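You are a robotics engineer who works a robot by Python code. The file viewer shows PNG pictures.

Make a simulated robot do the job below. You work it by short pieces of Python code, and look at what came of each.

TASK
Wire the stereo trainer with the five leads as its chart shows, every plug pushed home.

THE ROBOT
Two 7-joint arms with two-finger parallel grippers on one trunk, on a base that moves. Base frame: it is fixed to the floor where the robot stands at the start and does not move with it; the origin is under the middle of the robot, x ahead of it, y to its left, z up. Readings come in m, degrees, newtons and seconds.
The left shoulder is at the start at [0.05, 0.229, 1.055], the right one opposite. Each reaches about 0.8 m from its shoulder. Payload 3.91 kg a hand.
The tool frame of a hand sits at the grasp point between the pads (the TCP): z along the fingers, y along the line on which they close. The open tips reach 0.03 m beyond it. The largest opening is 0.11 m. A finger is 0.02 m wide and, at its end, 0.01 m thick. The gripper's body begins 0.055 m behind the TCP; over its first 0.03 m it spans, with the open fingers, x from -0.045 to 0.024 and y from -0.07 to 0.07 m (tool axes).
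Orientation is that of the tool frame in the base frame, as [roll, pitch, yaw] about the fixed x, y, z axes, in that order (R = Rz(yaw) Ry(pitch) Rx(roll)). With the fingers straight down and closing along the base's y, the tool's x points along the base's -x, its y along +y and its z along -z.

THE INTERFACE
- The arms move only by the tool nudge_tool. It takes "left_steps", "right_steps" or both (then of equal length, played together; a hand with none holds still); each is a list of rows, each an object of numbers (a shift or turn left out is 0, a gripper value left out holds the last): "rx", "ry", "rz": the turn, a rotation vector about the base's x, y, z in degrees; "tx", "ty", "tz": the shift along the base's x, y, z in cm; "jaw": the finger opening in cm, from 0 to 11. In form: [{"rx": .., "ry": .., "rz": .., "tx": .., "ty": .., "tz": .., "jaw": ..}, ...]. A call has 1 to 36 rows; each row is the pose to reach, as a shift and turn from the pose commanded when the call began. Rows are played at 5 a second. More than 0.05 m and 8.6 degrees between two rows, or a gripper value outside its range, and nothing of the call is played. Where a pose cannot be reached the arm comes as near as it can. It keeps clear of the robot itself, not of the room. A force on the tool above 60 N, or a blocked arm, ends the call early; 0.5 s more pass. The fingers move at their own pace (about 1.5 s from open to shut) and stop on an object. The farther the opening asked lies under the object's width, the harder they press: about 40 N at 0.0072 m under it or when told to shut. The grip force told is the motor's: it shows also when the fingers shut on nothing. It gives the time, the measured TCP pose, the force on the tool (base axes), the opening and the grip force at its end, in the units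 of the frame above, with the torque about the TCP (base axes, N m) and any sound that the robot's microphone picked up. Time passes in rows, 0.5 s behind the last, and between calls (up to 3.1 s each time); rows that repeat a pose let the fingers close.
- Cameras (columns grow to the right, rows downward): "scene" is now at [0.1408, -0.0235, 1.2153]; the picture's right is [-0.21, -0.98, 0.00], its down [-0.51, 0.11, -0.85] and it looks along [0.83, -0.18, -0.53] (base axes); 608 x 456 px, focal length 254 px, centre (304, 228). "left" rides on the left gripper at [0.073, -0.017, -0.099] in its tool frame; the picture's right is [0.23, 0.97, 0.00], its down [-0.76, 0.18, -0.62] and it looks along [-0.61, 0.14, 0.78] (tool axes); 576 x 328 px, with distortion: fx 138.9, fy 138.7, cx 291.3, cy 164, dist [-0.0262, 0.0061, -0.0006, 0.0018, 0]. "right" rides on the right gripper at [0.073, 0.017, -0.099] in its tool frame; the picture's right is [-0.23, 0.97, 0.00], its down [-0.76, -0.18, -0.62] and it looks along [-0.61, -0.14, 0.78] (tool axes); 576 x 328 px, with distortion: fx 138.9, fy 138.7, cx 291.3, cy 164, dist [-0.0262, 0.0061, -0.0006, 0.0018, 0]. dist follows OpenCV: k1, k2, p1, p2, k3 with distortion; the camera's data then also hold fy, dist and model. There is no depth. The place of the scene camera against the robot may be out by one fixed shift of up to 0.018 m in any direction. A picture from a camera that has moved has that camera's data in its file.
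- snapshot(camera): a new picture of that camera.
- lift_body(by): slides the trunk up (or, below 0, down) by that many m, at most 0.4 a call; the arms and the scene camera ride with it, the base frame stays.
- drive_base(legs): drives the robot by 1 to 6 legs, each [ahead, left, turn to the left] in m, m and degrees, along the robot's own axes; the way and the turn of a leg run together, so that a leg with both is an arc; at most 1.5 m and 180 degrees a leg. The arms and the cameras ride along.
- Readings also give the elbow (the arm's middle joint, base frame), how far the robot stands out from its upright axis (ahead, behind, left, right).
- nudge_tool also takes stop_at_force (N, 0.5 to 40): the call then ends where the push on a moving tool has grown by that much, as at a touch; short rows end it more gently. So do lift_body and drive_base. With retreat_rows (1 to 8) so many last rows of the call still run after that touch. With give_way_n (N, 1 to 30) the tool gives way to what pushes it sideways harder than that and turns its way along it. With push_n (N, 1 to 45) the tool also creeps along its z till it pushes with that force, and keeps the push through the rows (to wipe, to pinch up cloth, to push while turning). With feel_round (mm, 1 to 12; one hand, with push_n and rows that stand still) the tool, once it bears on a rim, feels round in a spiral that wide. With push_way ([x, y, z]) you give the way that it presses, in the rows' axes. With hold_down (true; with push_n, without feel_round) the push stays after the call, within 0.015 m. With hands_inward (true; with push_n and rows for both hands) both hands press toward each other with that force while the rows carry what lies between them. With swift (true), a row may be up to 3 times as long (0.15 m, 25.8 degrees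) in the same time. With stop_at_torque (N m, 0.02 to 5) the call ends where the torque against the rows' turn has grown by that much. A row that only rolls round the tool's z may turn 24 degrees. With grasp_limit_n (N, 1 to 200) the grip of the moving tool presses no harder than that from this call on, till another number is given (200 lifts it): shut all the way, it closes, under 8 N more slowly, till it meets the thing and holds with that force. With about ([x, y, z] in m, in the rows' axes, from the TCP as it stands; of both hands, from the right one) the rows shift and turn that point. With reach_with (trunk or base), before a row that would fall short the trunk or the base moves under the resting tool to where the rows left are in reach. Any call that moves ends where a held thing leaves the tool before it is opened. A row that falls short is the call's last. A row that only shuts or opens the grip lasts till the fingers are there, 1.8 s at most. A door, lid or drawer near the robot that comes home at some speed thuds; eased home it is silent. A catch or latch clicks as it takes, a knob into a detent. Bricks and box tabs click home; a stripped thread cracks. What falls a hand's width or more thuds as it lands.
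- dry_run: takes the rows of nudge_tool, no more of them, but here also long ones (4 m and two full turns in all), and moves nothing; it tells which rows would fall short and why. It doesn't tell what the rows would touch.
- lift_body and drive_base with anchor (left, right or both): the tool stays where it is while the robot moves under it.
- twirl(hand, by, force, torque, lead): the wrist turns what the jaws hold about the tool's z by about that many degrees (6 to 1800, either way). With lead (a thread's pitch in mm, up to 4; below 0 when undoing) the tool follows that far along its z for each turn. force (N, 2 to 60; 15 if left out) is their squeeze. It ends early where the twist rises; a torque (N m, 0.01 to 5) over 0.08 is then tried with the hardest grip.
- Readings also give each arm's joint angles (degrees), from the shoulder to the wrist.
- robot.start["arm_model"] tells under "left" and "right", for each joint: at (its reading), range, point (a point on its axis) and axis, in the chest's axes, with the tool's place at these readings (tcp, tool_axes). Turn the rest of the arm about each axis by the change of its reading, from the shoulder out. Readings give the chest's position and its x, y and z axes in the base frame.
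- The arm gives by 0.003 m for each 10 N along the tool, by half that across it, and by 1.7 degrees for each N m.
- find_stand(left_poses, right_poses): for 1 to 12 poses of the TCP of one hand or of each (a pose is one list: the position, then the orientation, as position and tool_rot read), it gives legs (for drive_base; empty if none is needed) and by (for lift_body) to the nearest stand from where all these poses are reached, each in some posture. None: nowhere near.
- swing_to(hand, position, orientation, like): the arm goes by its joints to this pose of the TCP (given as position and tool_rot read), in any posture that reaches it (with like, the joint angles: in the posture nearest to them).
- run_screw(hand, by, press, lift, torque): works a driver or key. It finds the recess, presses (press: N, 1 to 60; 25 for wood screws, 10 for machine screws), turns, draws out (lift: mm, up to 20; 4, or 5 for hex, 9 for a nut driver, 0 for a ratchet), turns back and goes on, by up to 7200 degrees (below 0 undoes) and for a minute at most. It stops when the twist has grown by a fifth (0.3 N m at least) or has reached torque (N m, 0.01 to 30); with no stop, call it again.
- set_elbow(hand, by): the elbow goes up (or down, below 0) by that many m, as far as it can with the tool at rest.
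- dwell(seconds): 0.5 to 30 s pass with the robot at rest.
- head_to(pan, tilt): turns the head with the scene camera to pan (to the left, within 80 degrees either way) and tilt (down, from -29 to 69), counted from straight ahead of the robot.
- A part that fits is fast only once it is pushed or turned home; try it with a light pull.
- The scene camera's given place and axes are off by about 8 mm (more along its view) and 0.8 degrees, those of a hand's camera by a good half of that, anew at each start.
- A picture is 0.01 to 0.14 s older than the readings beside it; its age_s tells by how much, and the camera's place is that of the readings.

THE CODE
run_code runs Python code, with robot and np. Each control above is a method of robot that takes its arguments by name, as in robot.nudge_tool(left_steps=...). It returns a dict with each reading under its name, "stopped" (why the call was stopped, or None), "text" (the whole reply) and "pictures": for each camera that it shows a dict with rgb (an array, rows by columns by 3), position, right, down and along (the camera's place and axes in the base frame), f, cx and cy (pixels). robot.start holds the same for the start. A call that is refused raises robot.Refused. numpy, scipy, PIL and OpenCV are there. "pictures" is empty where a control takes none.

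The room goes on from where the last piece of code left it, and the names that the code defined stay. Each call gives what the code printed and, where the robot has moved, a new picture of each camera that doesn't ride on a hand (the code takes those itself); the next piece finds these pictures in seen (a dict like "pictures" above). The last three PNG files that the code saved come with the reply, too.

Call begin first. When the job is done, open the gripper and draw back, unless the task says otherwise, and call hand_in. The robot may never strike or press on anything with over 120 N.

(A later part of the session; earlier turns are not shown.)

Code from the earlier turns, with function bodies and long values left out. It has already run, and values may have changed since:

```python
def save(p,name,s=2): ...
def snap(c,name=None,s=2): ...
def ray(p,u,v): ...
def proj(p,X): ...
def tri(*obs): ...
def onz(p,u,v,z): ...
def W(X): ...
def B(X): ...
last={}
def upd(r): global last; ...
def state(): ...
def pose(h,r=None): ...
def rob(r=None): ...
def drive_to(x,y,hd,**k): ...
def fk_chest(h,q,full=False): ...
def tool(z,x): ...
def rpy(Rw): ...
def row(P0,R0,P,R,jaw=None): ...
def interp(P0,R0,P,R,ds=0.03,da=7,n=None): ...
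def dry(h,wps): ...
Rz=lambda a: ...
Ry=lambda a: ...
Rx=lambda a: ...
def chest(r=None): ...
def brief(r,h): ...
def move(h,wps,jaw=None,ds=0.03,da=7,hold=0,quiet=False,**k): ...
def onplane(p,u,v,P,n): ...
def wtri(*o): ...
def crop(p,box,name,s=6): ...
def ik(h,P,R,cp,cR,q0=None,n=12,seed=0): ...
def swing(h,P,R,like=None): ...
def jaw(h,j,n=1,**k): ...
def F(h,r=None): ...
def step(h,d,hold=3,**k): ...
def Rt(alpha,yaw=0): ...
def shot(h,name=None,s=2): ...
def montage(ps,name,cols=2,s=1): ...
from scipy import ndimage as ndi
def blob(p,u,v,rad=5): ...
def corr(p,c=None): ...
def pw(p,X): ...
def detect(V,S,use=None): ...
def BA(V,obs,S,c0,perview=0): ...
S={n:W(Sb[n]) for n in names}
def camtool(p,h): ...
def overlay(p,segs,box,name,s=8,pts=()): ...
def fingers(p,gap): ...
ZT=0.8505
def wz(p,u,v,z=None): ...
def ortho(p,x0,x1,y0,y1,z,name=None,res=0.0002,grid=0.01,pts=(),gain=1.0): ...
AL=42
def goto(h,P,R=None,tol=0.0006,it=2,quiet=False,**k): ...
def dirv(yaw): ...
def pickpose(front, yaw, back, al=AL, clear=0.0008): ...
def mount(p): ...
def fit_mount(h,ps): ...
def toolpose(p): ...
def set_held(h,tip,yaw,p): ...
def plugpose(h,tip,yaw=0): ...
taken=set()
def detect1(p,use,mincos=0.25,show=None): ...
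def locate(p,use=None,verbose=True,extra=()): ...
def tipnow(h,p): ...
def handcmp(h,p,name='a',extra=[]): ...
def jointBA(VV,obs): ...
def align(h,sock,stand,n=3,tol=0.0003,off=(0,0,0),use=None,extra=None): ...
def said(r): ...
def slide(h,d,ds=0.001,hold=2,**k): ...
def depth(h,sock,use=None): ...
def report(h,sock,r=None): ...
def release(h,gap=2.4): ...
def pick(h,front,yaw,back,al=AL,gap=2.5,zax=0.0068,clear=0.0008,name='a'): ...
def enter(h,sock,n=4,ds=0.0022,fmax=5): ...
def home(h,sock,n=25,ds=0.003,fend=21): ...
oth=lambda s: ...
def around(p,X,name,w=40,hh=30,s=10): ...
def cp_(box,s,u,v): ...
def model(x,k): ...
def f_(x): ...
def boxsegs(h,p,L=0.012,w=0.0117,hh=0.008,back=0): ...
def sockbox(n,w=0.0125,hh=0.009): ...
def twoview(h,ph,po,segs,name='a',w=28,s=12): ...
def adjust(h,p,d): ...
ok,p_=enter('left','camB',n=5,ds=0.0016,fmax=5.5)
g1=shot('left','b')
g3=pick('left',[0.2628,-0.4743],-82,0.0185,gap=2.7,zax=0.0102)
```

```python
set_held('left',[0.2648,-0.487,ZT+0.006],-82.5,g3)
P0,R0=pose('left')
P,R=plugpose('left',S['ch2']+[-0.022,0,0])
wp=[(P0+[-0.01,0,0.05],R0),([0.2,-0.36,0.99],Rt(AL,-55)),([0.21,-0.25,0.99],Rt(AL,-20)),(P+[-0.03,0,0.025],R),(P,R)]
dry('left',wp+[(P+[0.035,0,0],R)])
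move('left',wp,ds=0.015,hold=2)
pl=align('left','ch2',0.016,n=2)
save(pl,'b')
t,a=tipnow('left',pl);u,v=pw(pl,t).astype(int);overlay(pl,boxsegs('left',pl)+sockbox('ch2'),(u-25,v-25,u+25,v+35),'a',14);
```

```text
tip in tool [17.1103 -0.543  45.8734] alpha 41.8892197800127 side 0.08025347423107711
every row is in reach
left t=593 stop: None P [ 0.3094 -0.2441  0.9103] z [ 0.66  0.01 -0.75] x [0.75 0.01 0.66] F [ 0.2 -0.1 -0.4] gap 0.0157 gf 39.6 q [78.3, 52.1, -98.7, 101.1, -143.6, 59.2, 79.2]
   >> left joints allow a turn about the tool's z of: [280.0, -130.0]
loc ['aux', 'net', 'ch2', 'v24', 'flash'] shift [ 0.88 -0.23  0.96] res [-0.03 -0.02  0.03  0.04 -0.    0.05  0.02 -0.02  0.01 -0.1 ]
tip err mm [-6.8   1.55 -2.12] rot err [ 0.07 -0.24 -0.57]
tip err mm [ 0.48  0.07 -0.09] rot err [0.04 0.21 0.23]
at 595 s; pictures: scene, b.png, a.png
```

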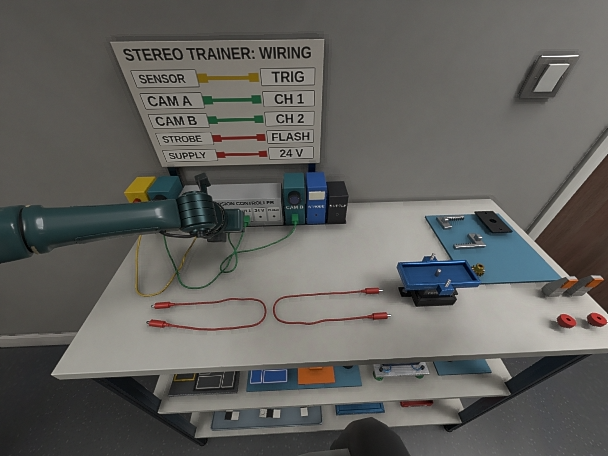

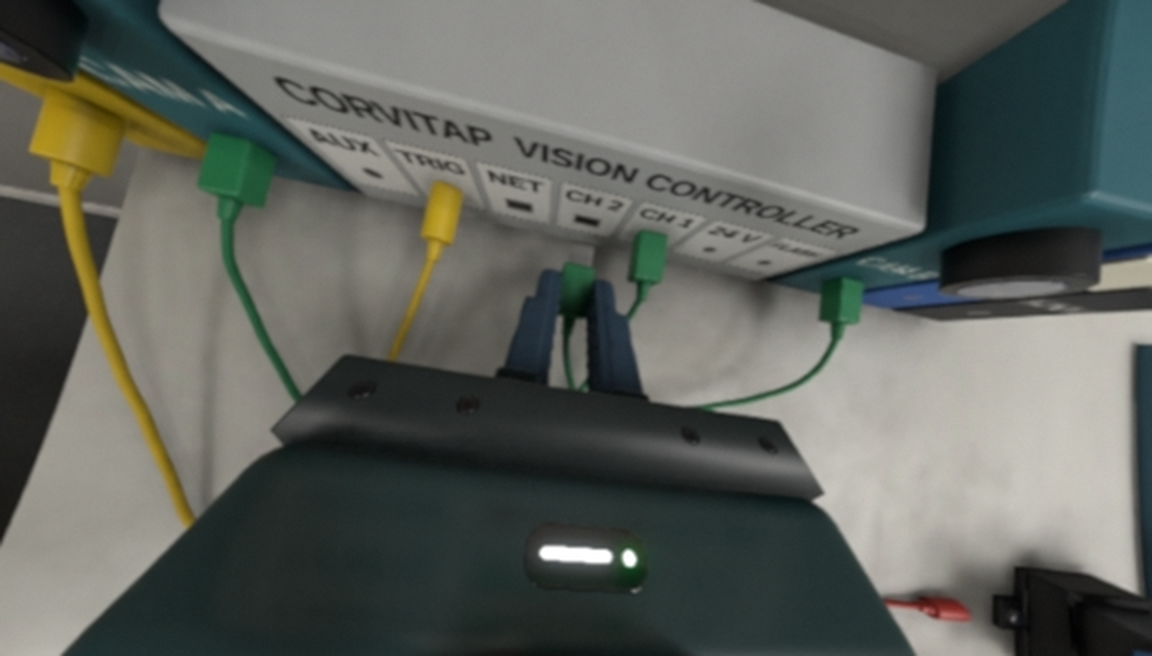

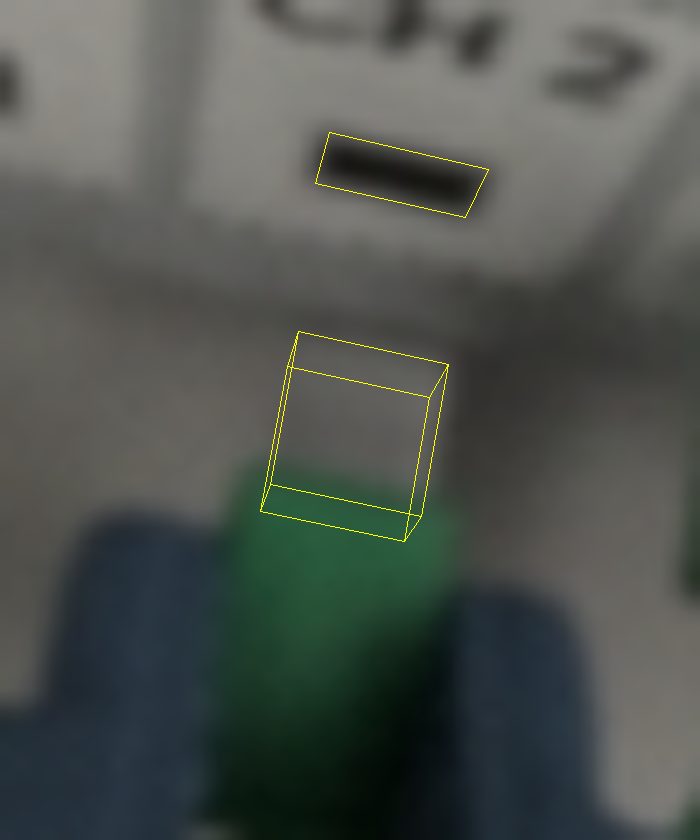

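```python
pl=align('left','ch2',0.005,n=2,use=oth('ch2'))
ok,p_=enter('left','ch2',n=5,ds=0.0016,fmax=5.5)
if ok: p_=home('left','ch2',n=14,ds=0.002,fend=19)
```

```text
loc ['aux', 'net', 'v24', 'flash'] shift [-0.66  0.48 -1.34] res [ 0.01  0.04 -0.03  0.04 -0.04 -0.07  0.02  0.01]
tip err mm [-10.5    0.08  -0.1 ] rot err [0.03 0.21 0.22]
tip err mm [0.32 0.33 0.94] rot err [0.04 0.17 0.25]
tip err mm [ 0.33 -0.61 -0.31]
tip [-3.  -0.6 -0.2] F [ 0.3 -0.1 -0. ] T [0.01 0.02 0.02] []
tip [-2.  -0.8 -0.2] F [ 0.4  0.5 -0.6] T [-0.03 -0.01  0.  ] []
tip [-0.2 -0.6  0.4] F [-0.2  0.2  0. ] T [0.   0.   0.03] []
tip [ 0.5 -0.5  0.5] F [-2.2  1.5  0.1] T [0.04 0.07 0.07] []
tip [ 1.7 -0.3  0.4] F [-3.1  1.7  0.3] T [0.05 0.09 0.12] []
tip [ 4.3 -0.4  0.4] F [-4.   1.6  0.1] T [0.02 0.09 0.07] []
tip [ 5.  -0.2  0.5] F [-6.5  2.   0.8] T [0.07 0.09 0.11] []
tip [ 5.8 -0.2  0.8] F [-8.2  1.   2.1] T [0.01 0.13 0.09] []
tip [6.6 0.  0.1] F [-10.1   1.2   1.6] T [0.01 0.18 0.07] []
tip [ 7.1 -0.3  0.4] F [-12.4   1.5   1.5] T [0.03 0.21 0.08] []
tip [10.3  0.1  0.3] F [-9.1  0.3  0.6] T [-0.01  0.16  0.05] ['heard: snap']
tip [11.1  0.2  0.4] F [-11.    0.4   1.2] T [0.   0.17 0.03] []
tip [11.   0.1  1. ] F [-15.4   0.3   0.7] T [-0.02  0.28  0.05] []
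tip [11.   0.1  0.9] F [-17.4   0.8   0.6] T [-0.01  0.32  0.08] []
tip [11.1  0.2  0.3] F [-22.4   2.2   2.6] T [0.04 0.29 0.07] []
at 615 s; pictures: scene
```

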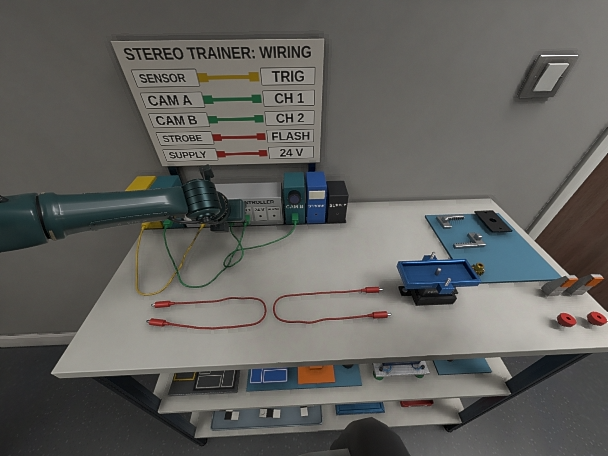

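```python
release('left',2.2);taken.add('ch2')
wp=[([0.19,-0.40,0.98],Rt(AL,-50)),([0.115,-0.55,0.915],Rt(AL,-88))]
dry('left',wp)
move('left',wp,jaw=2.8,hold=2)
state();g1=shot('left','b')
ortho(g1,0.07,0.175,-0.63,-0.53,ZT+0.006,'a',res=0.00012);
```

```text
relaxed [-0.3 -1.6 -1. ]
left t=619 stop: None P [ 0.3429 -0.2466  0.9121] z [ 0.67  0.   -0.74] x [ 0.74 -0.01  0.67] F [-0.1 -0.4 -0.2] gap 0.0217 gf 0.1 q [80.4, 48.6, -99.6, 93.1, -139.9, 55.3, 74.7]
   >> left joints allow a turn about the tool's z of: [270.0, -140.0]
left t=622 stop: None P [ 0.2835 -0.2443  0.9635] z [ 0.67  0.   -0.74] x [ 0.74 -0.01  0.67] F [ 0.3 -0.2 -0.6] gap 0.0217 gf 0.0 q [86.6, 56.6, -99.4, 111.1, -138.1, 65.4, 78.0]
   >> left joints allow a turn about the tool's z of: [270.0, -140.0]
every row is in reach
left t=626 stop: None P [ 0.1145 -0.549   0.9153] z [ 0.02 -0.67 -0.75] x [ 0.03 -0.74  0.67] F [-0.4 -0.2 -0. ] gap 0.0276 gf 0.0 q [85.4, 24.5, -107.7, 103.0, -101.7, 30.2, 4.0]
   >> left joints allow a turn about the tool's z of: [260.0, -210.0]
at 626 s; pictures: scene, b.png, a.png
```

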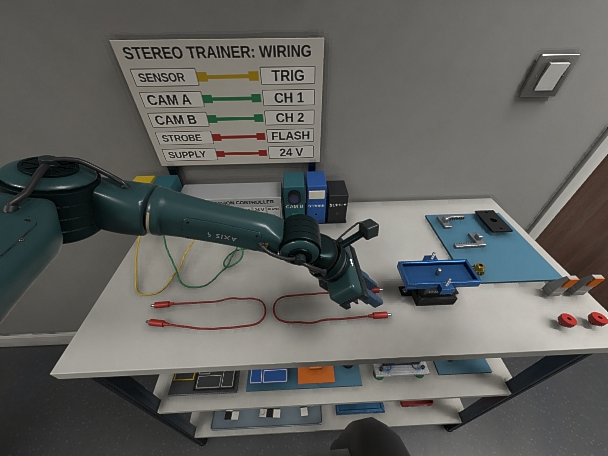

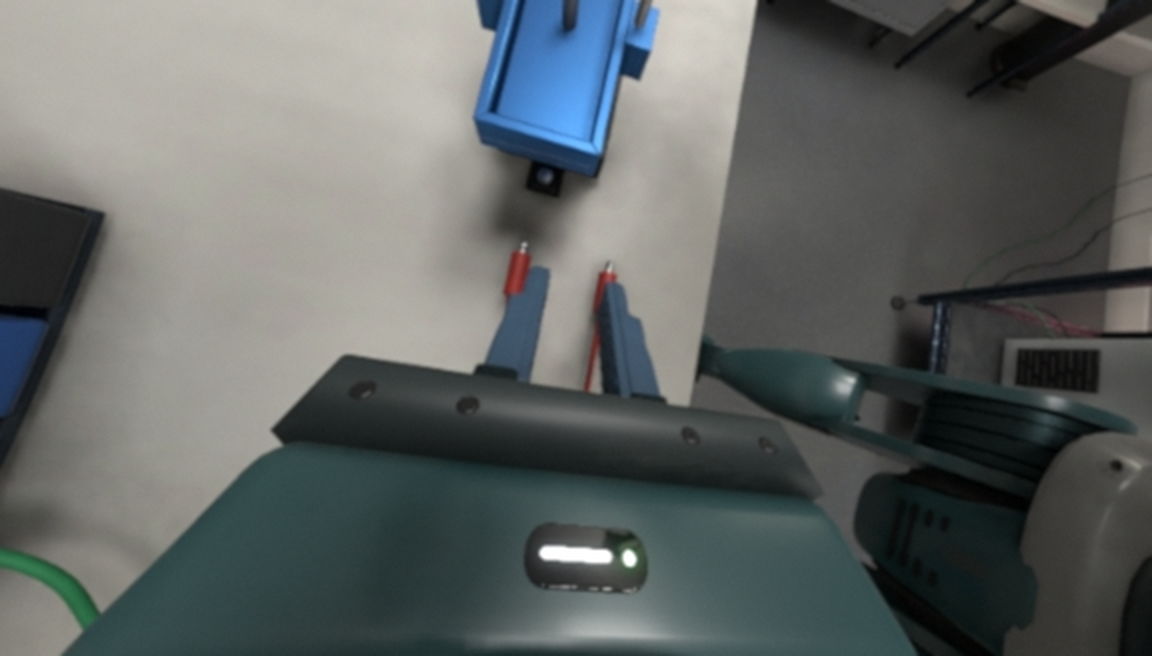

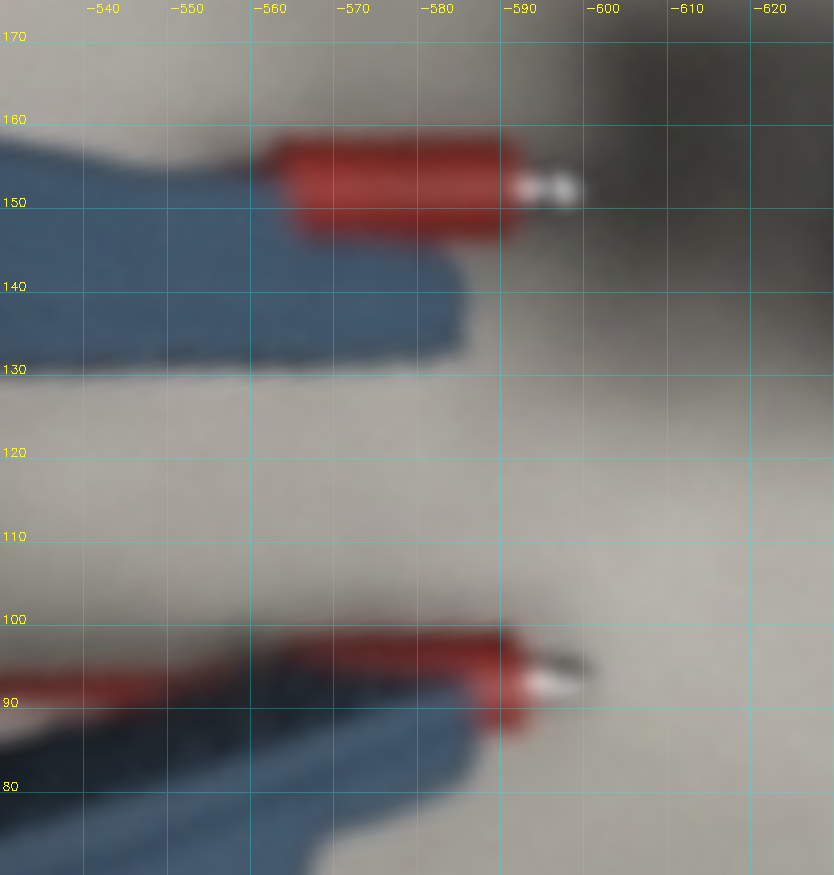

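```python
Pp,Rp=pickpose([0.1523,-0.5915],-90.3,0.0205)
move('left',[(Pp+[0,0,0.03],Rp)],quiet=True)
g3=pick('left',[0.1523,-0.5915],-90.3,0.0205,gap=2.3,zax=0.006,clear=0.0006)
```

```text
[] [ 0.  -0.2 -0. ]
left t=633 stop: None P [ 0.1529 -0.5588  0.8805] z [ 0.   -0.67 -0.74] x [ 0.   -0.74  0.67] F [-0.2 -0.2  0.2] gap 0.0114 gf 39.9 q [80.6, 20.8, -106.9, 89.7, -87.3, 29.0, -16.7]
   >> left joints allow a turn about the tool's z of: [150.0, -290.0]
pose err [ 0.  -0.2 -0.1] [ 0.4 -0.4  0.4]
at 633 s; pictures: scene, a.png
```

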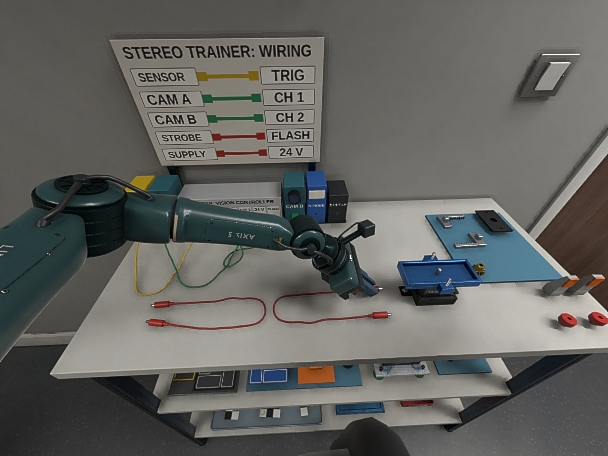

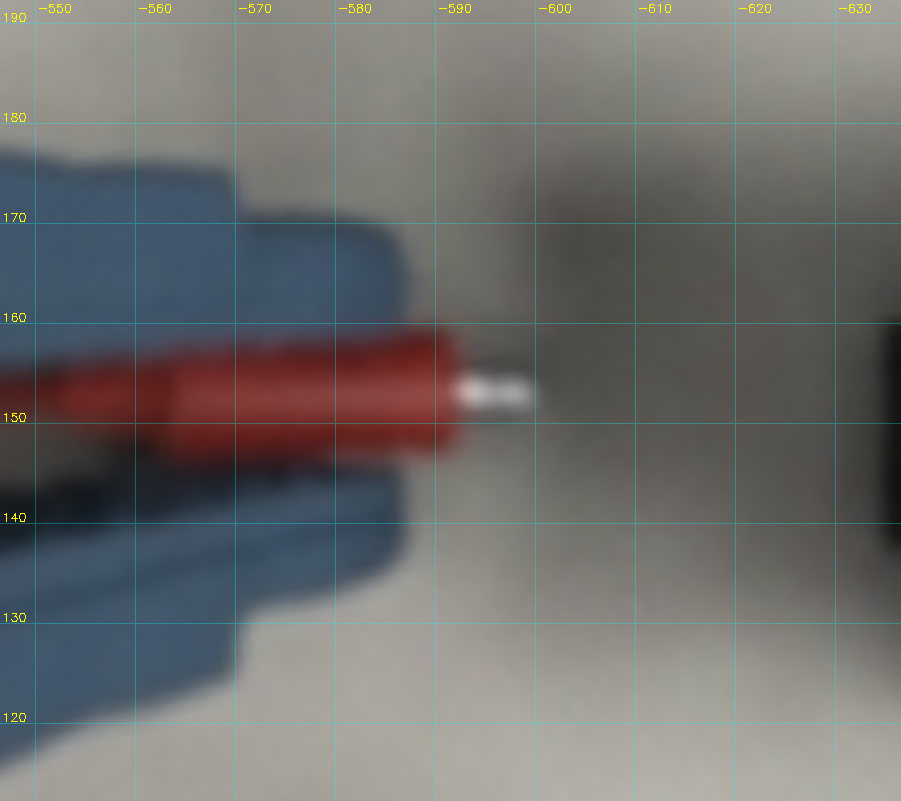

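```python
set_held('left',[0.153,-0.6005,ZT+0.006],-90,g3)
P0,R0=pose('left')
P,R=plugpose('left',S['flash']+[-0.022,0,0])
wp=[(P0+[0,0.005,0.05],R0),([0.21,-0.47,0.96],Rt(AL,-50)),(P+[-0.04,0,0.03],R),(P,R)]
dry('left',wp+[(P+[0.035,0,0],R)])
move('left',wp,ds=0.015,hold=2)
pl=align('left','flash',0.014,n=2)
save(pl,'b');handcmp('left',pl,'a',extra=[S['flash']])
```

```text
tip in tool [15.6296 -0.4232 45.4665] alpha 41.84774431284626 side 0.1344814576145186
every row is in reach
left t=639 stop: None P [ 0.312  -0.3558  0.9126] z [ 0.67 -0.   -0.74] x [ 0.74 -0.    0.67] F [ 0.5 -0.6 -0.4] gap 0.0114 gf 40.2 q [80.5, 34.2, -100.5, 94.3, -143.1, 66.6, 86.5]
   >> left joints allow a turn about the tool's z of: [290.0, -110.0]
loc ['aux', 'net', 'v24', 'flash'] shift [-0.51 -0.01  0.55] res [ 0.04  0.01 -0.17 -0.03  0.03  0.02  0.05  0.02]
tip err mm [-8.73 -0.24 -1.5 ] rot err [-0.07  0.18  0.24]
tip err mm [ 0.27 -0.53  0.41] rot err [-0.11  0.24  0.21]
tip err mm [0.25 0.63 0.49]
at 642 s; pictures: scene, b.png, a.png
```

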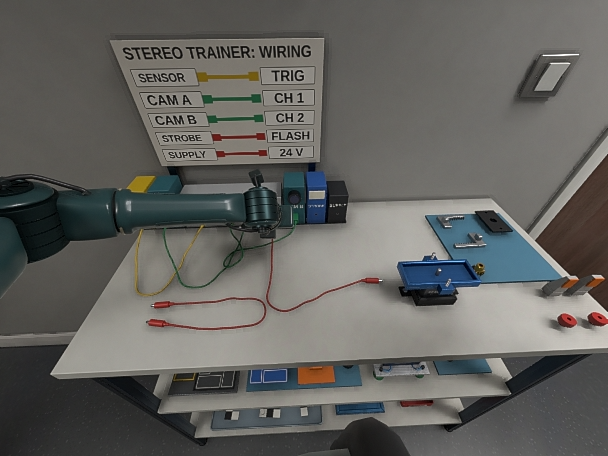

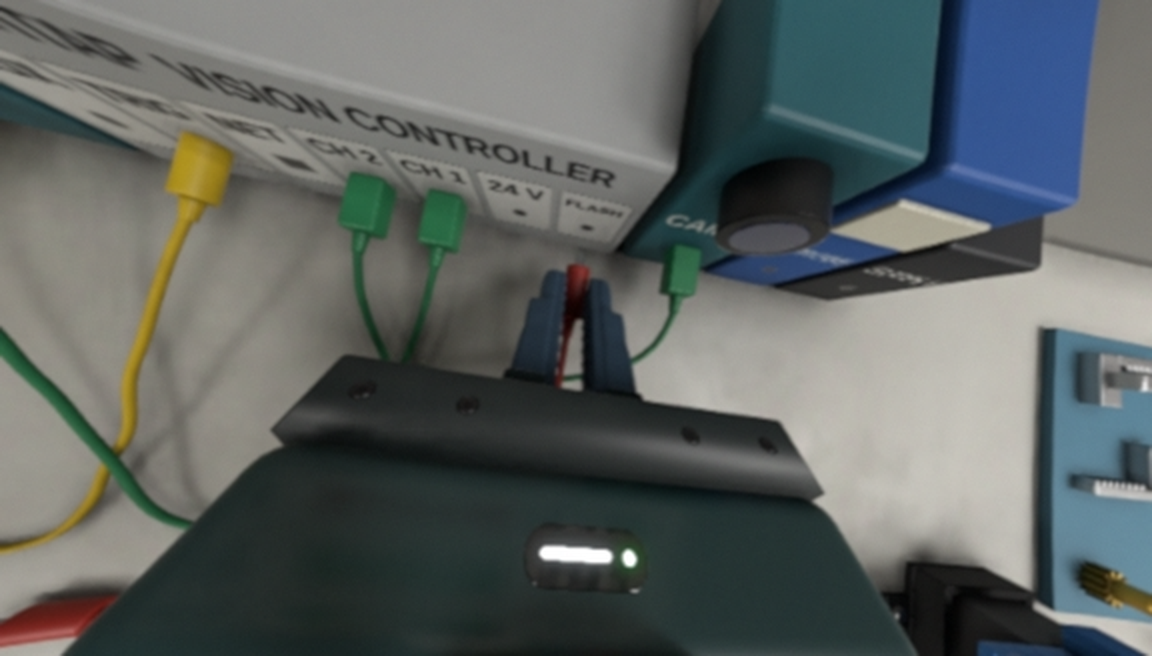

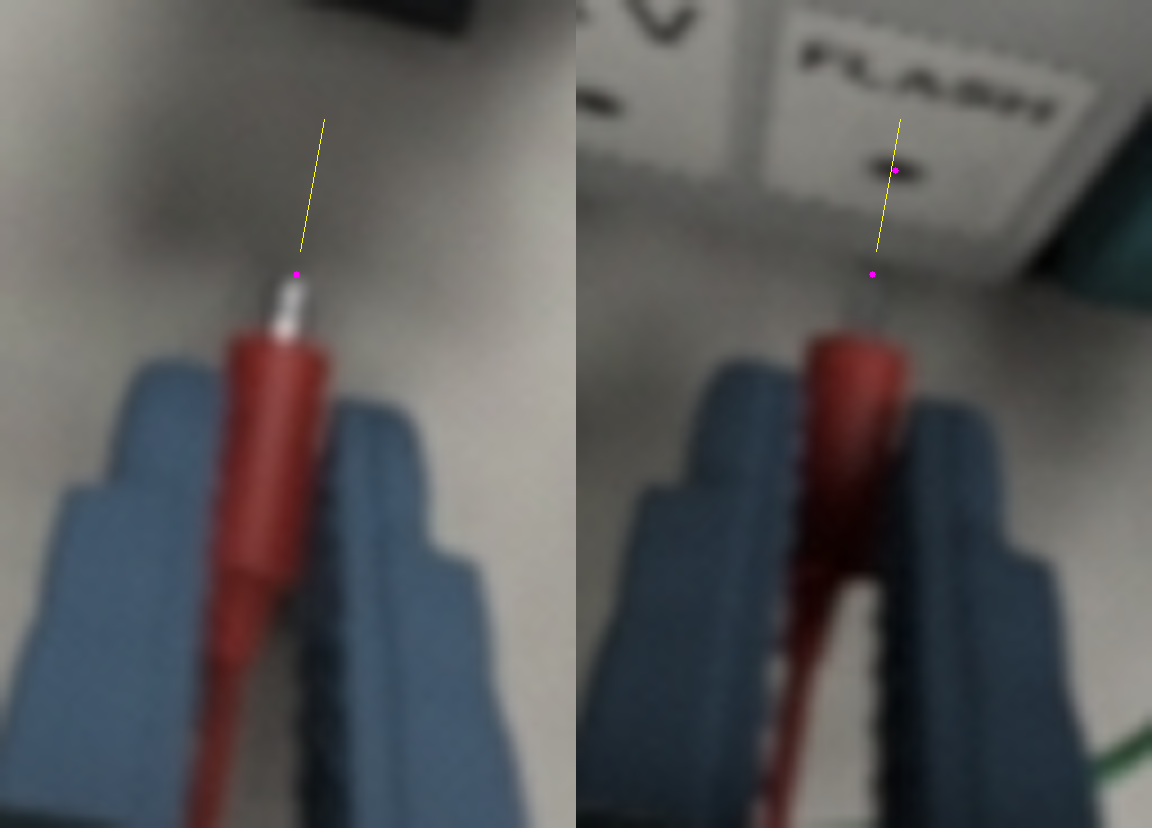

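```python
pl=align('left','flash',0.005,n=3,off=(0,-0.0001,0))
ok,p_=enter('left','flash',n=5,ds=0.0016,fmax=5.5)
if ok: p_=home('left','flash',n=14,ds=0.002,fend=19)
```

```text
loc ['aux', 'net', 'v24', 'flash'] shift [ 0.73  0.81 -0.73] res [ 0.06  0.   -0.08 -0.   -0.02  0.   -0.   -0.05]
tip err mm [-8.73  0.67  0.48] rot err [-0.02  0.22  0.23]
tip err mm [-0.43 -0.5  -0.08] rot err [-0.05  0.12  0.26]
tip err mm [ 0.75  0.58 -0.47] rot err [-0.16  0.18  0.19]
tip err mm [-0.18 -0.29  0.39]
tip [-4.5 -0.2  1.3] F [ 0.4 -0.3 -0.2] T [ 0.01 -0.   -0.05] []
tip [-2.7 -0.   1.8] F [-0.  -0.1 -0.4] T [ 0.01 -0.01  0.01] []
tip [-0.1  0.4  1.2] F [-0.  -0.2 -0.1] T [-0.01  0.01  0.  ] []
tip [ 0.6 -0.1  0. ] F [-0.4 -0.5 -1. ] T [-0.01  0.08 -0.01] []
tip [ 1.6 -0.2  1. ] F [-1.7 -0.1 -0.1] T [-0.    0.09 -0.03] []
tip [ 3.1 -0.2 -0.3] F [-3.8  0.2 -1. ] T [-0.01  0.12  0.  ] []
tip [ 4.4 -0.1 -0.2] F [-5.6  1.1 -0.4] T [0.01 0.11 0.04] []
tip [ 4.9 -0.1  0.2] F [-8.2  1.3 -0.7] T [-0.    0.22  0.05] []
tip [ 6.3 -0.  -0.2] F [-11.9   0.6  -0.5] T [0.05 0.31 0.07] []
tip [ 9.2  0.  -0.1] F [-9.   1.3 -0.3] T [0.02 0.17 0.02] ['heard: snap']
tip [ 9.7 -0.3  1.1] F [-8.5  2.1 -0.2] T [0.06 0.25 0.06] []
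tip [ 9.9 -0.1  1.1] F [-11.4   0.8   0.7] T [-0.    0.22  0.06] []
tip [ 9.9 -0.2  1.1] F [-13.4   1.4   0.7] T [0.05 0.24 0.06] []
tip [10.8  0.1 -0.5] F [-18.3   2.    1.3] T [0.06 0.33 0.09] []
tip [10.7  0.5  0.3] F [-21.8   0.8   0.1] T [-0.01  0.32  0.07] []
at 662 s; pictures: scene
```

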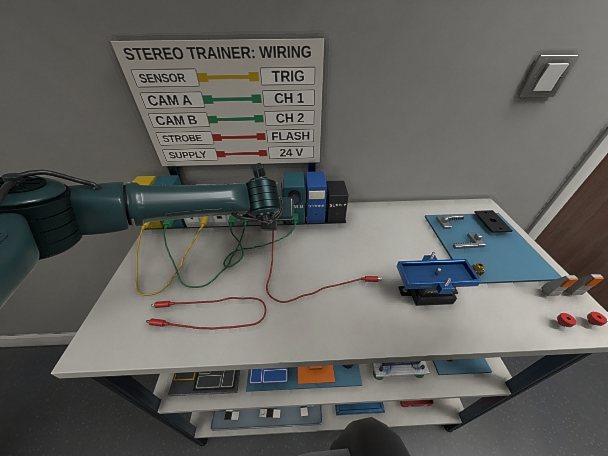

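```python
release('left',2.0);taken.add('flash')
wp=[([0.21,-0.47,0.98],Rt(AL,-50)),([0.178,-0.555,0.912],Rt(AL,-88))]
move('left',wp,jaw=2.6,hold=2)
state();g1=shot('left','b')
ortho(g1,0.14,0.22,-0.63,-0.53,ZT+0.006,'a',res=0.00012);
```

```text
relaxed [-2.4 -0.6 -0.3]
left t=666 stop: None P [ 0.3452 -0.3546  0.9132] z [ 0.67 -0.01 -0.74] x [ 0.74 -0.    0.67] F [-0.5 -0.2 -0.2] gap 0.0204 gf 0.1 q [80.9, 31.8, -99.7, 85.8, -140.0, 62.3, 81.4]
   >> left joints allow a turn about the tool's z of: [280.0, -120.0]
left t=670 stop: None P [ 0.2856 -0.3563  0.963 ] z [ 0.67 -0.   -0.74] x [ 0.74 -0.    0.67] F [-0.3  0.3  0. ] gap 0.0204 gf 0.0 q [84.8, 37.5, -98.2, 103.6, -139.4, 73.5, 86.6]
   >> left joints allow a turn about the tool's z of: [280.0, -110.0]
left t=673 stop: None P [ 0.1774 -0.5544  0.9127] z [ 0.03 -0.67 -0.74] x [ 0.02 -0.74  0.67] F [ 0.4 -0.4  0.2] gap 0.026 gf 0.1 q [82.0, 22.3, -103.3, 88.4, -84.5, 32.4, -18.7]
   >> left joints allow a turn about the tool's z of: [150.0, -280.0]
at 674 s; pictures: scene, b.png, a.png
```

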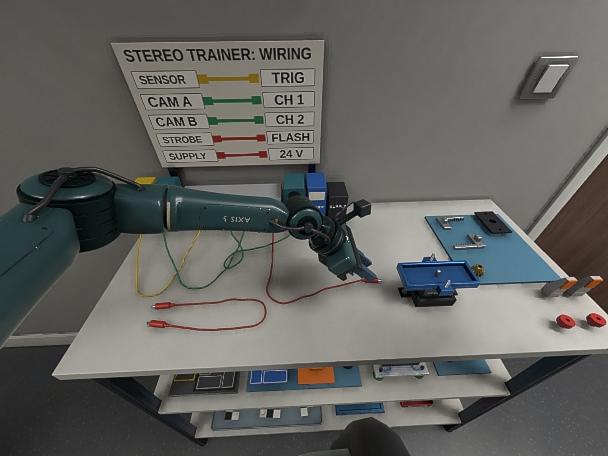

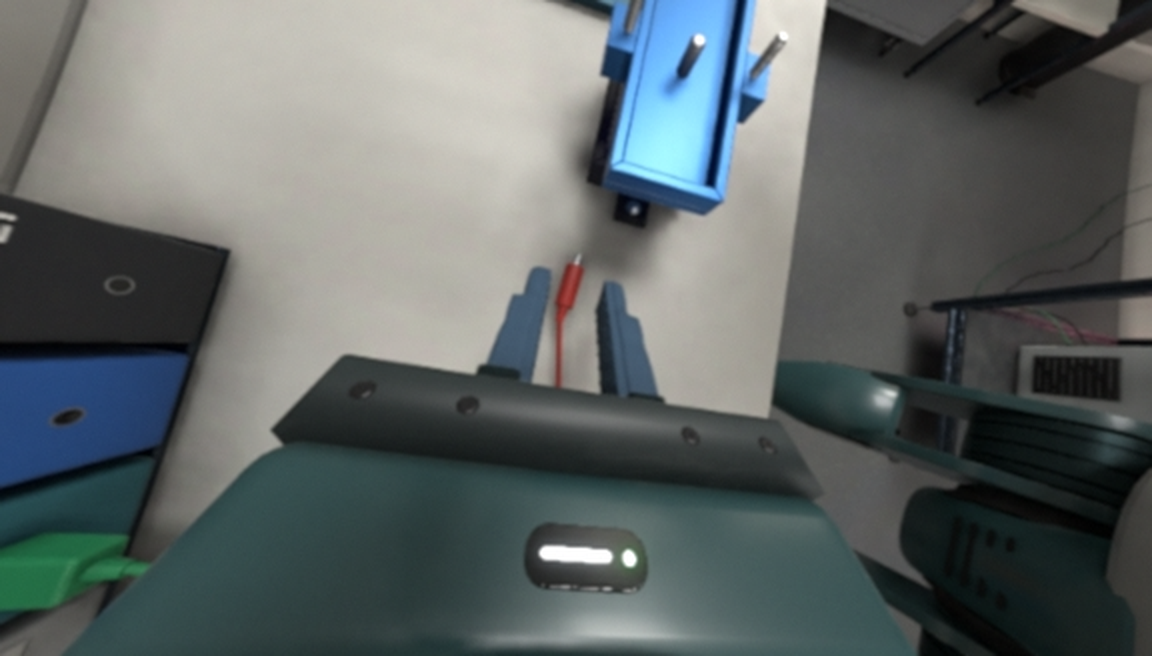

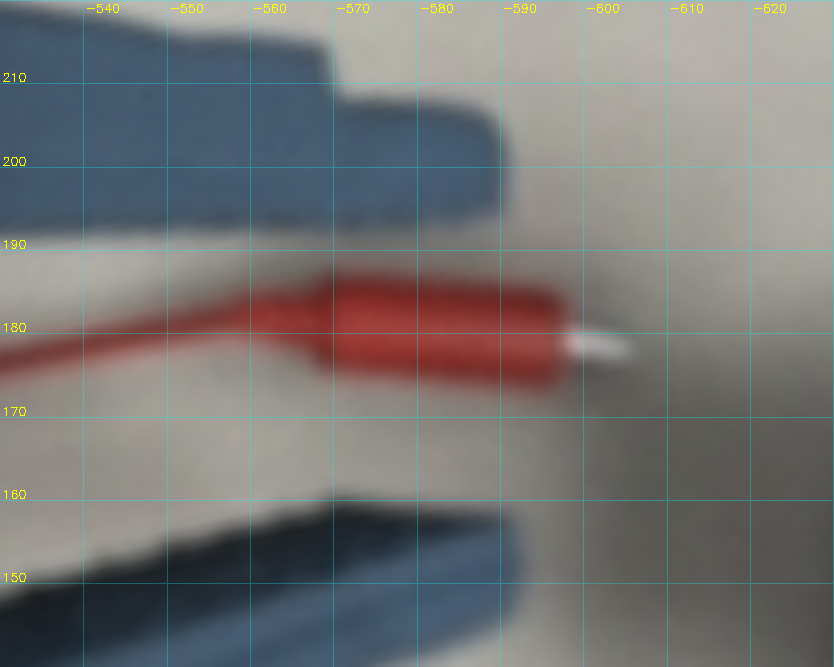

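```python
a_=onplane(corr(g1),119/2-.25,285/2-.25,S['strobe'],[1,0,0]);b_=onplane(corr(g1),67/2-.25,416.5/2-.25,S['strobe'],[1,0,0]);print(a_,b_,a_-b_)
g3=pick('left',[0.179,-0.597],-94,0.0205,gap=2.3,zax=0.006,clear=0.0006)
```

```text
[ 0.3765 -0.5287  0.8903] [ 0.3765 -0.4712  0.8903] [ 0.     -0.0575 -0.    ]
[] [-0.2  0.3 -0.3]
left t=679 stop: None P [ 0.1803 -0.5649  0.8794] z [-0.04 -0.67 -0.74] x [-0.06 -0.74  0.67] F [-0.2  0.   0.1] gap 0.0114 gf 40.3 q [76.1, 18.8, -100.1, 79.9, -77.7, 35.7, -34.8]
   >> left joints allow a turn about the tool's z of: [130.0, -270.0]
pose err [-0.4  0.8 -0.3] [-0.9 -1.  -0.7]
at 680 s; pictures: scene, a.png
```

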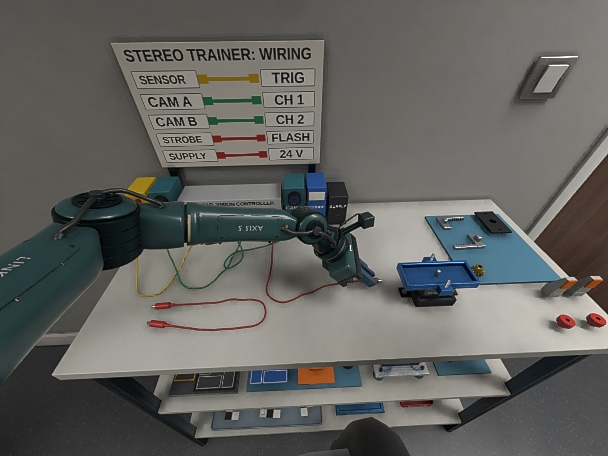

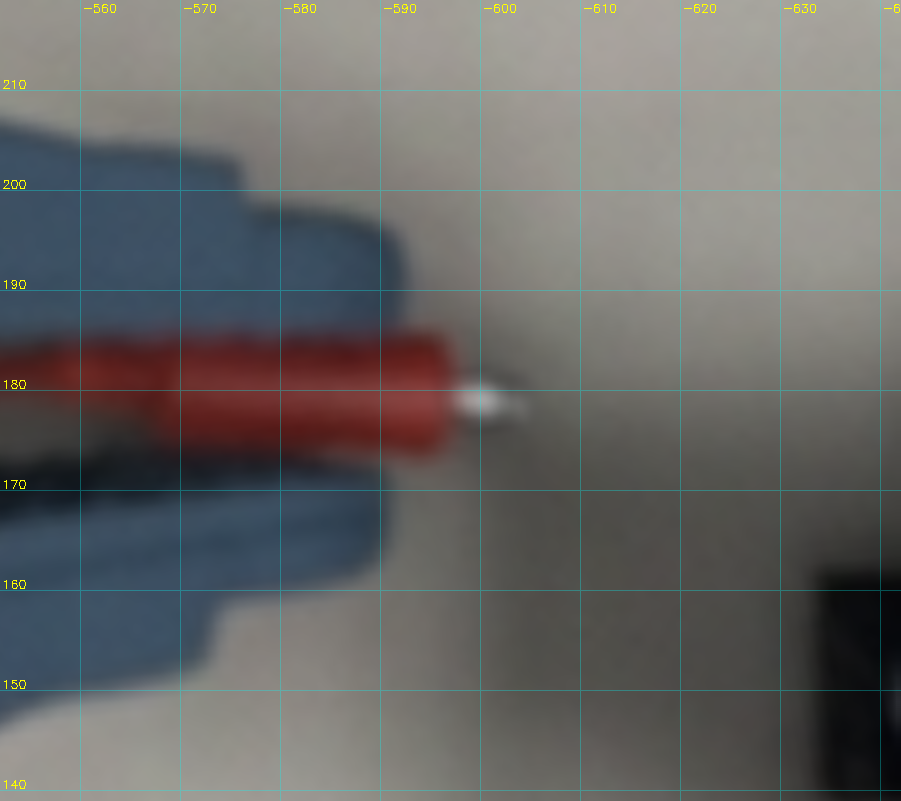

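```python
S['supply']=np.array([0.3767,-0.5282,S['ch1'][2]])
def ringblob(p,n='supply'):
    g=p['rgb'].astype(float).sum(2);H,Wd=g.shape
    th=np.linspace(0,2*np.pi,24,endpoint=False)
    def ring(r): return pw(p,S[n]+np.stack([0*th,r*np.cos(th),r*np.sin(th)],1))
    R1,R2=ring(0.0034),ring(0.0085);c=pw(p,S[n])
    if not(8<c[0]<Wd-8 and 8<c[1]<H-8):return []
    best=[]
    gs=ndi.gaussian_filter(g,0.5)
    for du in np.arange(-2.5,2.6,0.1):
        for dv in np.arange(-2.5,2.6,0.1):
            a=ndi.map_coordinates(gs,[R1[:,1]+dv,R1[:,0]+du],order=1);b=ndi.map_coordinates(gs,[R2[:,1]+dv,R2[:,0]+du],order=1)
            best.append((a.mean()-b.mean()-0.5*a.std(),du,dv))
    s_,du,dv=max(best)
    return [(n,c[0]+du,c[1]+dv)] if s_>8 else []
_locate=locate
def locate(p,use=None,verbose=True,extra=()):
    ex=list(extra)
    d=S['supply']-W(p['position'])
    if 'supply' not in taken and (use is None or 'supply' in use) and np.linalg.norm(d)<0.22 and d[0]/np.linalg.norm(d)>0.25: ex+=ringblob(p)
    return _locate(p,use,verbose,ex)
set_held('left',[0.1787,-0.6053,ZT+0.006],-93.7,g3)
P0,R0=pose('left')
P,R=plugpose('left',S['strobe']+[-0.025,0,0])
wp=[(P0+[0,0.005,0.05],R0),([0.22,-0.52,0.955],Rt(AL,-50)),(P+[-0.04,0,0.03],R),(P,R)]
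dry('left',wp+[(P+[0.035,0,0],R)])
move('left',wp,ds=0.015,hold=2)
pl=align('left','strobe',0.016,n=2)
save(pl,'b');handcmp('left',pl,'a',extra=[S['strobe']])
```

```text
tip in tool [15.8016 -0.5807 45.5152] alpha 41.98412840406769 side -0.25649774627647415
every row is in reach
left t=685 stop: None P [ 0.3089 -0.4733  0.913 ] z [ 0.67  0.   -0.74] x [0.74 0.   0.67] F [-0.2 -0.4 -0. ] gap 0.0113 gf 40.5 q [82.1, 13.7, -102.9, 79.0, -139.0, 69.1, 91.1]
   >> left joints allow a turn about the tool's z of: [280.0, -100.0]
loc ['v24', 'strobe', 'supply'] shift [-1.16 -0.77 -0.23] res [-0.03 -0.    0.39  0.04 -0.12  0.01]
tip err mm [-8.42 -0.3   0.09] rot err [ 0.14 -0.03 -0.04]
tip err mm [0.19 0.76 0.45] rot err [ 0.13  0.06 -0.08]
tip err mm [ 0.39 -0.27 -0.21]
at 688 s; pictures: scene, b.png, a.png
```

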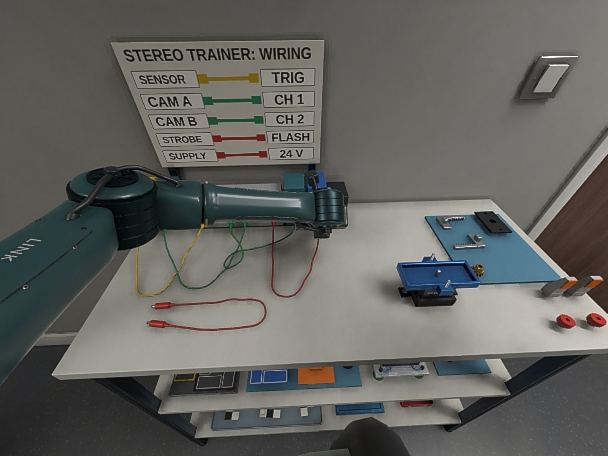

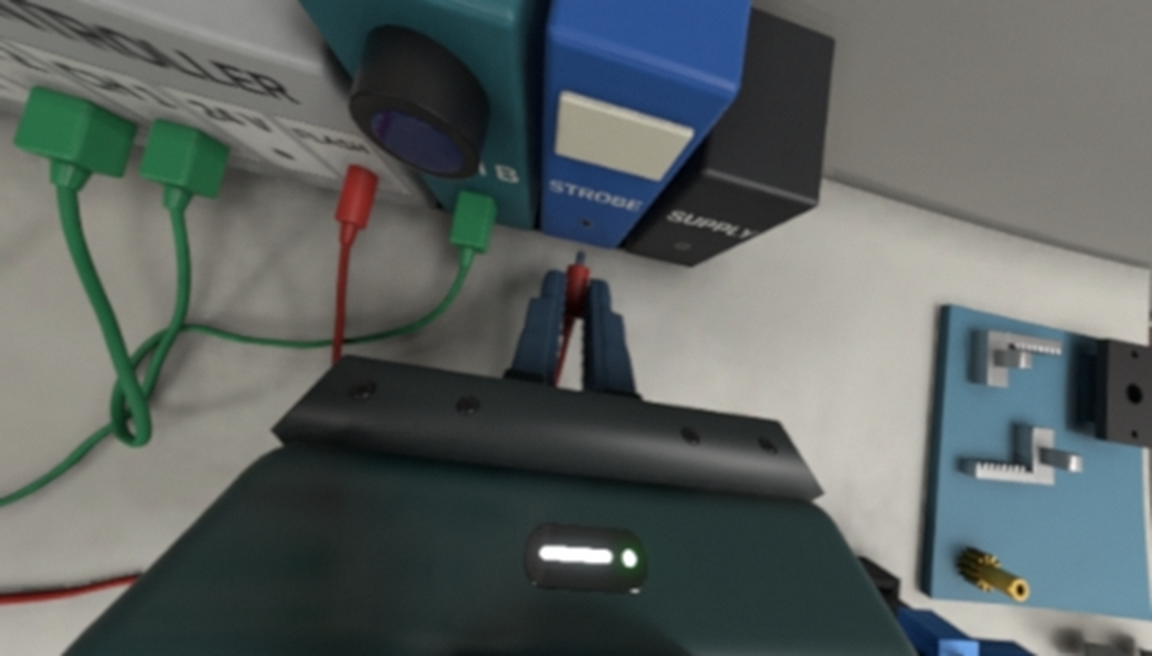

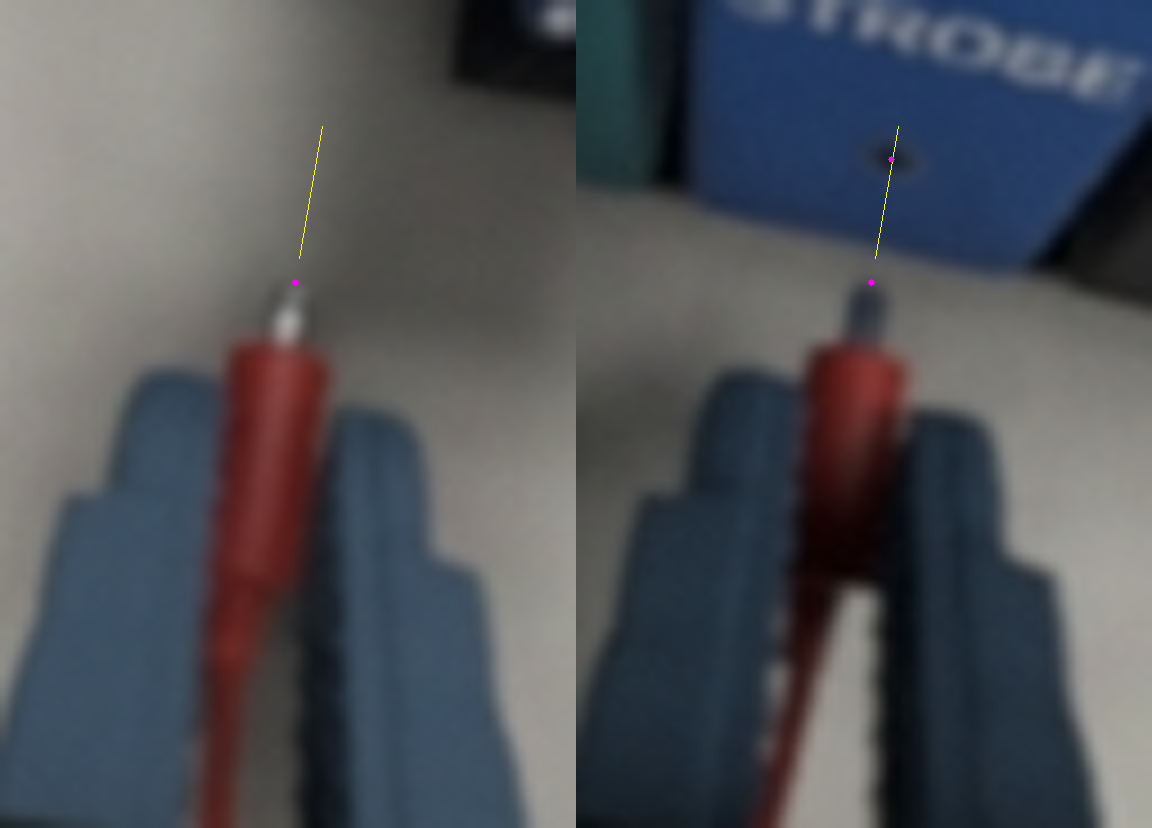

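```python
pl=align('left','strobe',0.006,n=2,off=(0,-0.0002,0))
ok,p_=enter('left','strobe',n=5,ds=0.0018,fmax=5.5)
if ok: p_=home('left','strobe',n=14,ds=0.002,fend=19)
```

```text
loc ['v24', 'strobe', 'supply'] shift [ 0.24  0.04 -0.36] res [-0.01  0.02  0.11  0.05 -0.1  -0.12]
tip err mm [-9.47  0.03 -0.13] rot err [ 0.17  0.07 -0.07]
tip err mm [-0.61  0.42 -0.47] rot err [ 0.14  0.13 -0.07]
tip err mm [ 0.09 -0.68 -0.25]
tip [-4.5  0.2  0.4] F [-0.2 -0.  -0. ] T [-0.    0.02 -0.01] []
tip [-2.4 -0.5 -0.2] F [-0.3 -0.3  0.2] T [-0.02 -0.    0.04] []
tip [ 0.1  0.1 -0.1] F [ 0.2  0.3 -0. ] T [-0.01 -0.01  0.01] []
tip [1.2 0.4 0.5] F [-0.9  0.6 -0.1] T [ 0.03 -0.01  0.05] []
tip [2.6 0.4 0.2] F [-2.6  0.8 -0.1] T [0.02 0.06 0.01] []
tip [3.1 0.3 0.3] F [-3.4  1.3  0.4] T [0.03 0.06 0.06] []
tip [4.4 0.6 0.7] F [-6.5  2.9  0.8] T [0.07 0.12 0.12] []
tip [5.2 0.6 0.8] F [-8.2  2.3  0.3] T [0.07 0.19 0.11] []
tip [6.  0.4 0. ] F [-10.9   2.5   1. ] T [0.07 0.22 0.09] []
tip [9.6 0.4 0.9] F [-9.2  1.6  0.3] T [0.02 0.23 0.05] ['heard: snap']
tip [10.  -0.2  1.6] F [-8.6  1.2  0.5] T [0.07 0.24 0.05] []
tip [11.1  0.7  0.2] F [-12.9   1.9   1. ] T [0.06 0.25 0.08] []
tip [11.2  0.6  0.2] F [-15.    2.6   0.9] T [0.06 0.27 0.14] []
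tip [11.3  0.1  0. ] F [-18.5   3.1   1. ] T [0.1  0.36 0.17] []
tip [11.3  0.2  0. ] F [-20.8   2.8   1.3] T [0.08 0.39 0.15] []
at 707 s; pictures: scene
```

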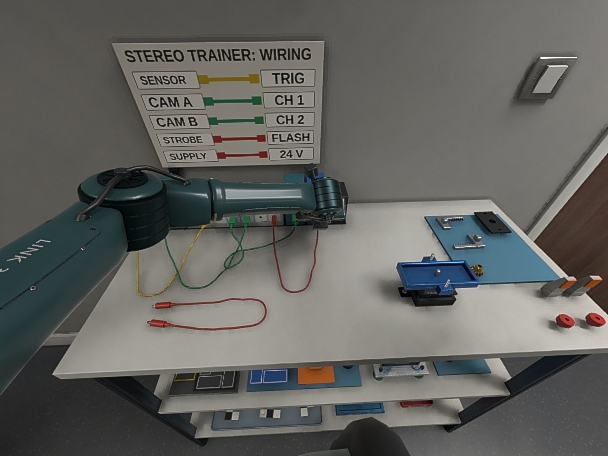

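```python
release('left',2.0);taken.add('strobe')
move('left',[([0.2,-0.3,1.04],Rt(AL,-20)),([0.14,-0.08,1.06],Rt(AL,-35))])
drive_to(-0.32,-0.22,5,stop_at_force=10)
robot.head_to(pan=-8,tilt=42);state()
brief(last,'left');brief(last,'right')
wp=[([0.12,-0.42,1.03],Rt(AL,50)),([0.12,-0.25,0.98],Rt(AL,85)),([0.13,-0.165,0.915],Rt(AL,92))]
dry('right',wp+[([0.13,-0.16,0.88],Rt(AL,92))])
```

```text
relaxed [-2.  -1.5 -0.3]
left t=712 stop: None P [ 0.3454 -0.4699  0.9147] z [ 0.67 -0.   -0.74] x [0.74 0.   0.67] F [-0.5 -0.1  0. ] gap 0.02 gf 0.0 q [83.1, 11.6, -103.5, 69.9, -135.2, 63.7, 85.6]
   >> left joints allow a turn about the tool's z of: [270.0, -110.0]
left t=716 stop: None P [ 0.2853 -0.4699  0.9649] z [ 0.67 -0.01 -0.75] x [0.75 0.   0.67] F [ 0.2 -0.1  0.1] gap 0.02 gf 0.0 q [88.1, 16.7, -101.3, 88.9, -134.6, 75.7, 92.4]
   >> left joints allow a turn about the tool's z of: [280.0, -100.0]
left t=719 stop: None P [ 0.1372 -0.0799  1.0587] z [ 0.56 -0.39 -0.74] x [ 0.6  -0.43  0.68] F [-0.2  0.2  0.3] gap 0.02 gf 0.0 q [107.3, 109.8, -99.5, 126.5, -84.2, 56.9, -9.8]
   >> left joints allow a turn about the tool's z of: [160.0, -180.0]
drive None (array([-0.3208, -0.2207]), np.float64(4.849999999999998))
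left t=728 stop: None P [0.0152 0.2165 1.0591] z [ 0.63 -0.23 -0.74] x [ 0.69 -0.26  0.67] F [-0.1 -0.   0.2] gap 0.02 gf 0.2 q [107.2, 109.8, -99.5, 126.5, -84.2, 56.9, -9.7]
right t=728 stop: None P [ 0.0869 -0.5953  1.0614] z [ 0.63  0.23 -0.74] x [0.7  0.25 0.67] F [ 0.  -0.1  0.3] gap 0.0248 gf 0.0 q [57.9, 113.8, -61.6, 130.4, -86.1, 39.0, 7.2]
every row is in reach
at 728 s; pictures: scene
```

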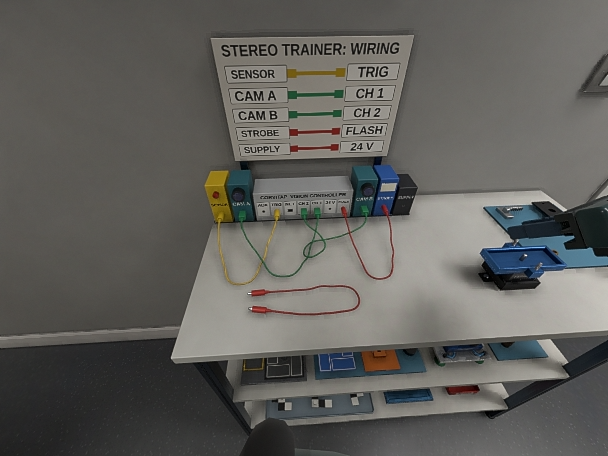

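```python
move('right',wp,jaw=2.8,hold=2);print('elbow',W(last['right_elbow']))
state();g1=shot('right','b')
ortho(g1,0.07,0.165,-0.19,-0.09,ZT+0.006,'a',res=0.00012);
```

```text
right t=732 stop: None P [ 0.1311 -0.1638  0.917 ] z [-0.02  0.66 -0.75] x [-0.02  0.75  0.66] F [ 0.2  0.5 -0.3] gap 0.0276 gf 0.0 q [58.1, 29.5, -70.4, 97.1, -97.3, 58.4, -30.0]
   >> right joints allow a turn about the tool's z of: [220.0, -140.0]
elbow [-0.0024 -0.5594  1.0382]
at 732 s; pictures: scene, b.png, a.png
```

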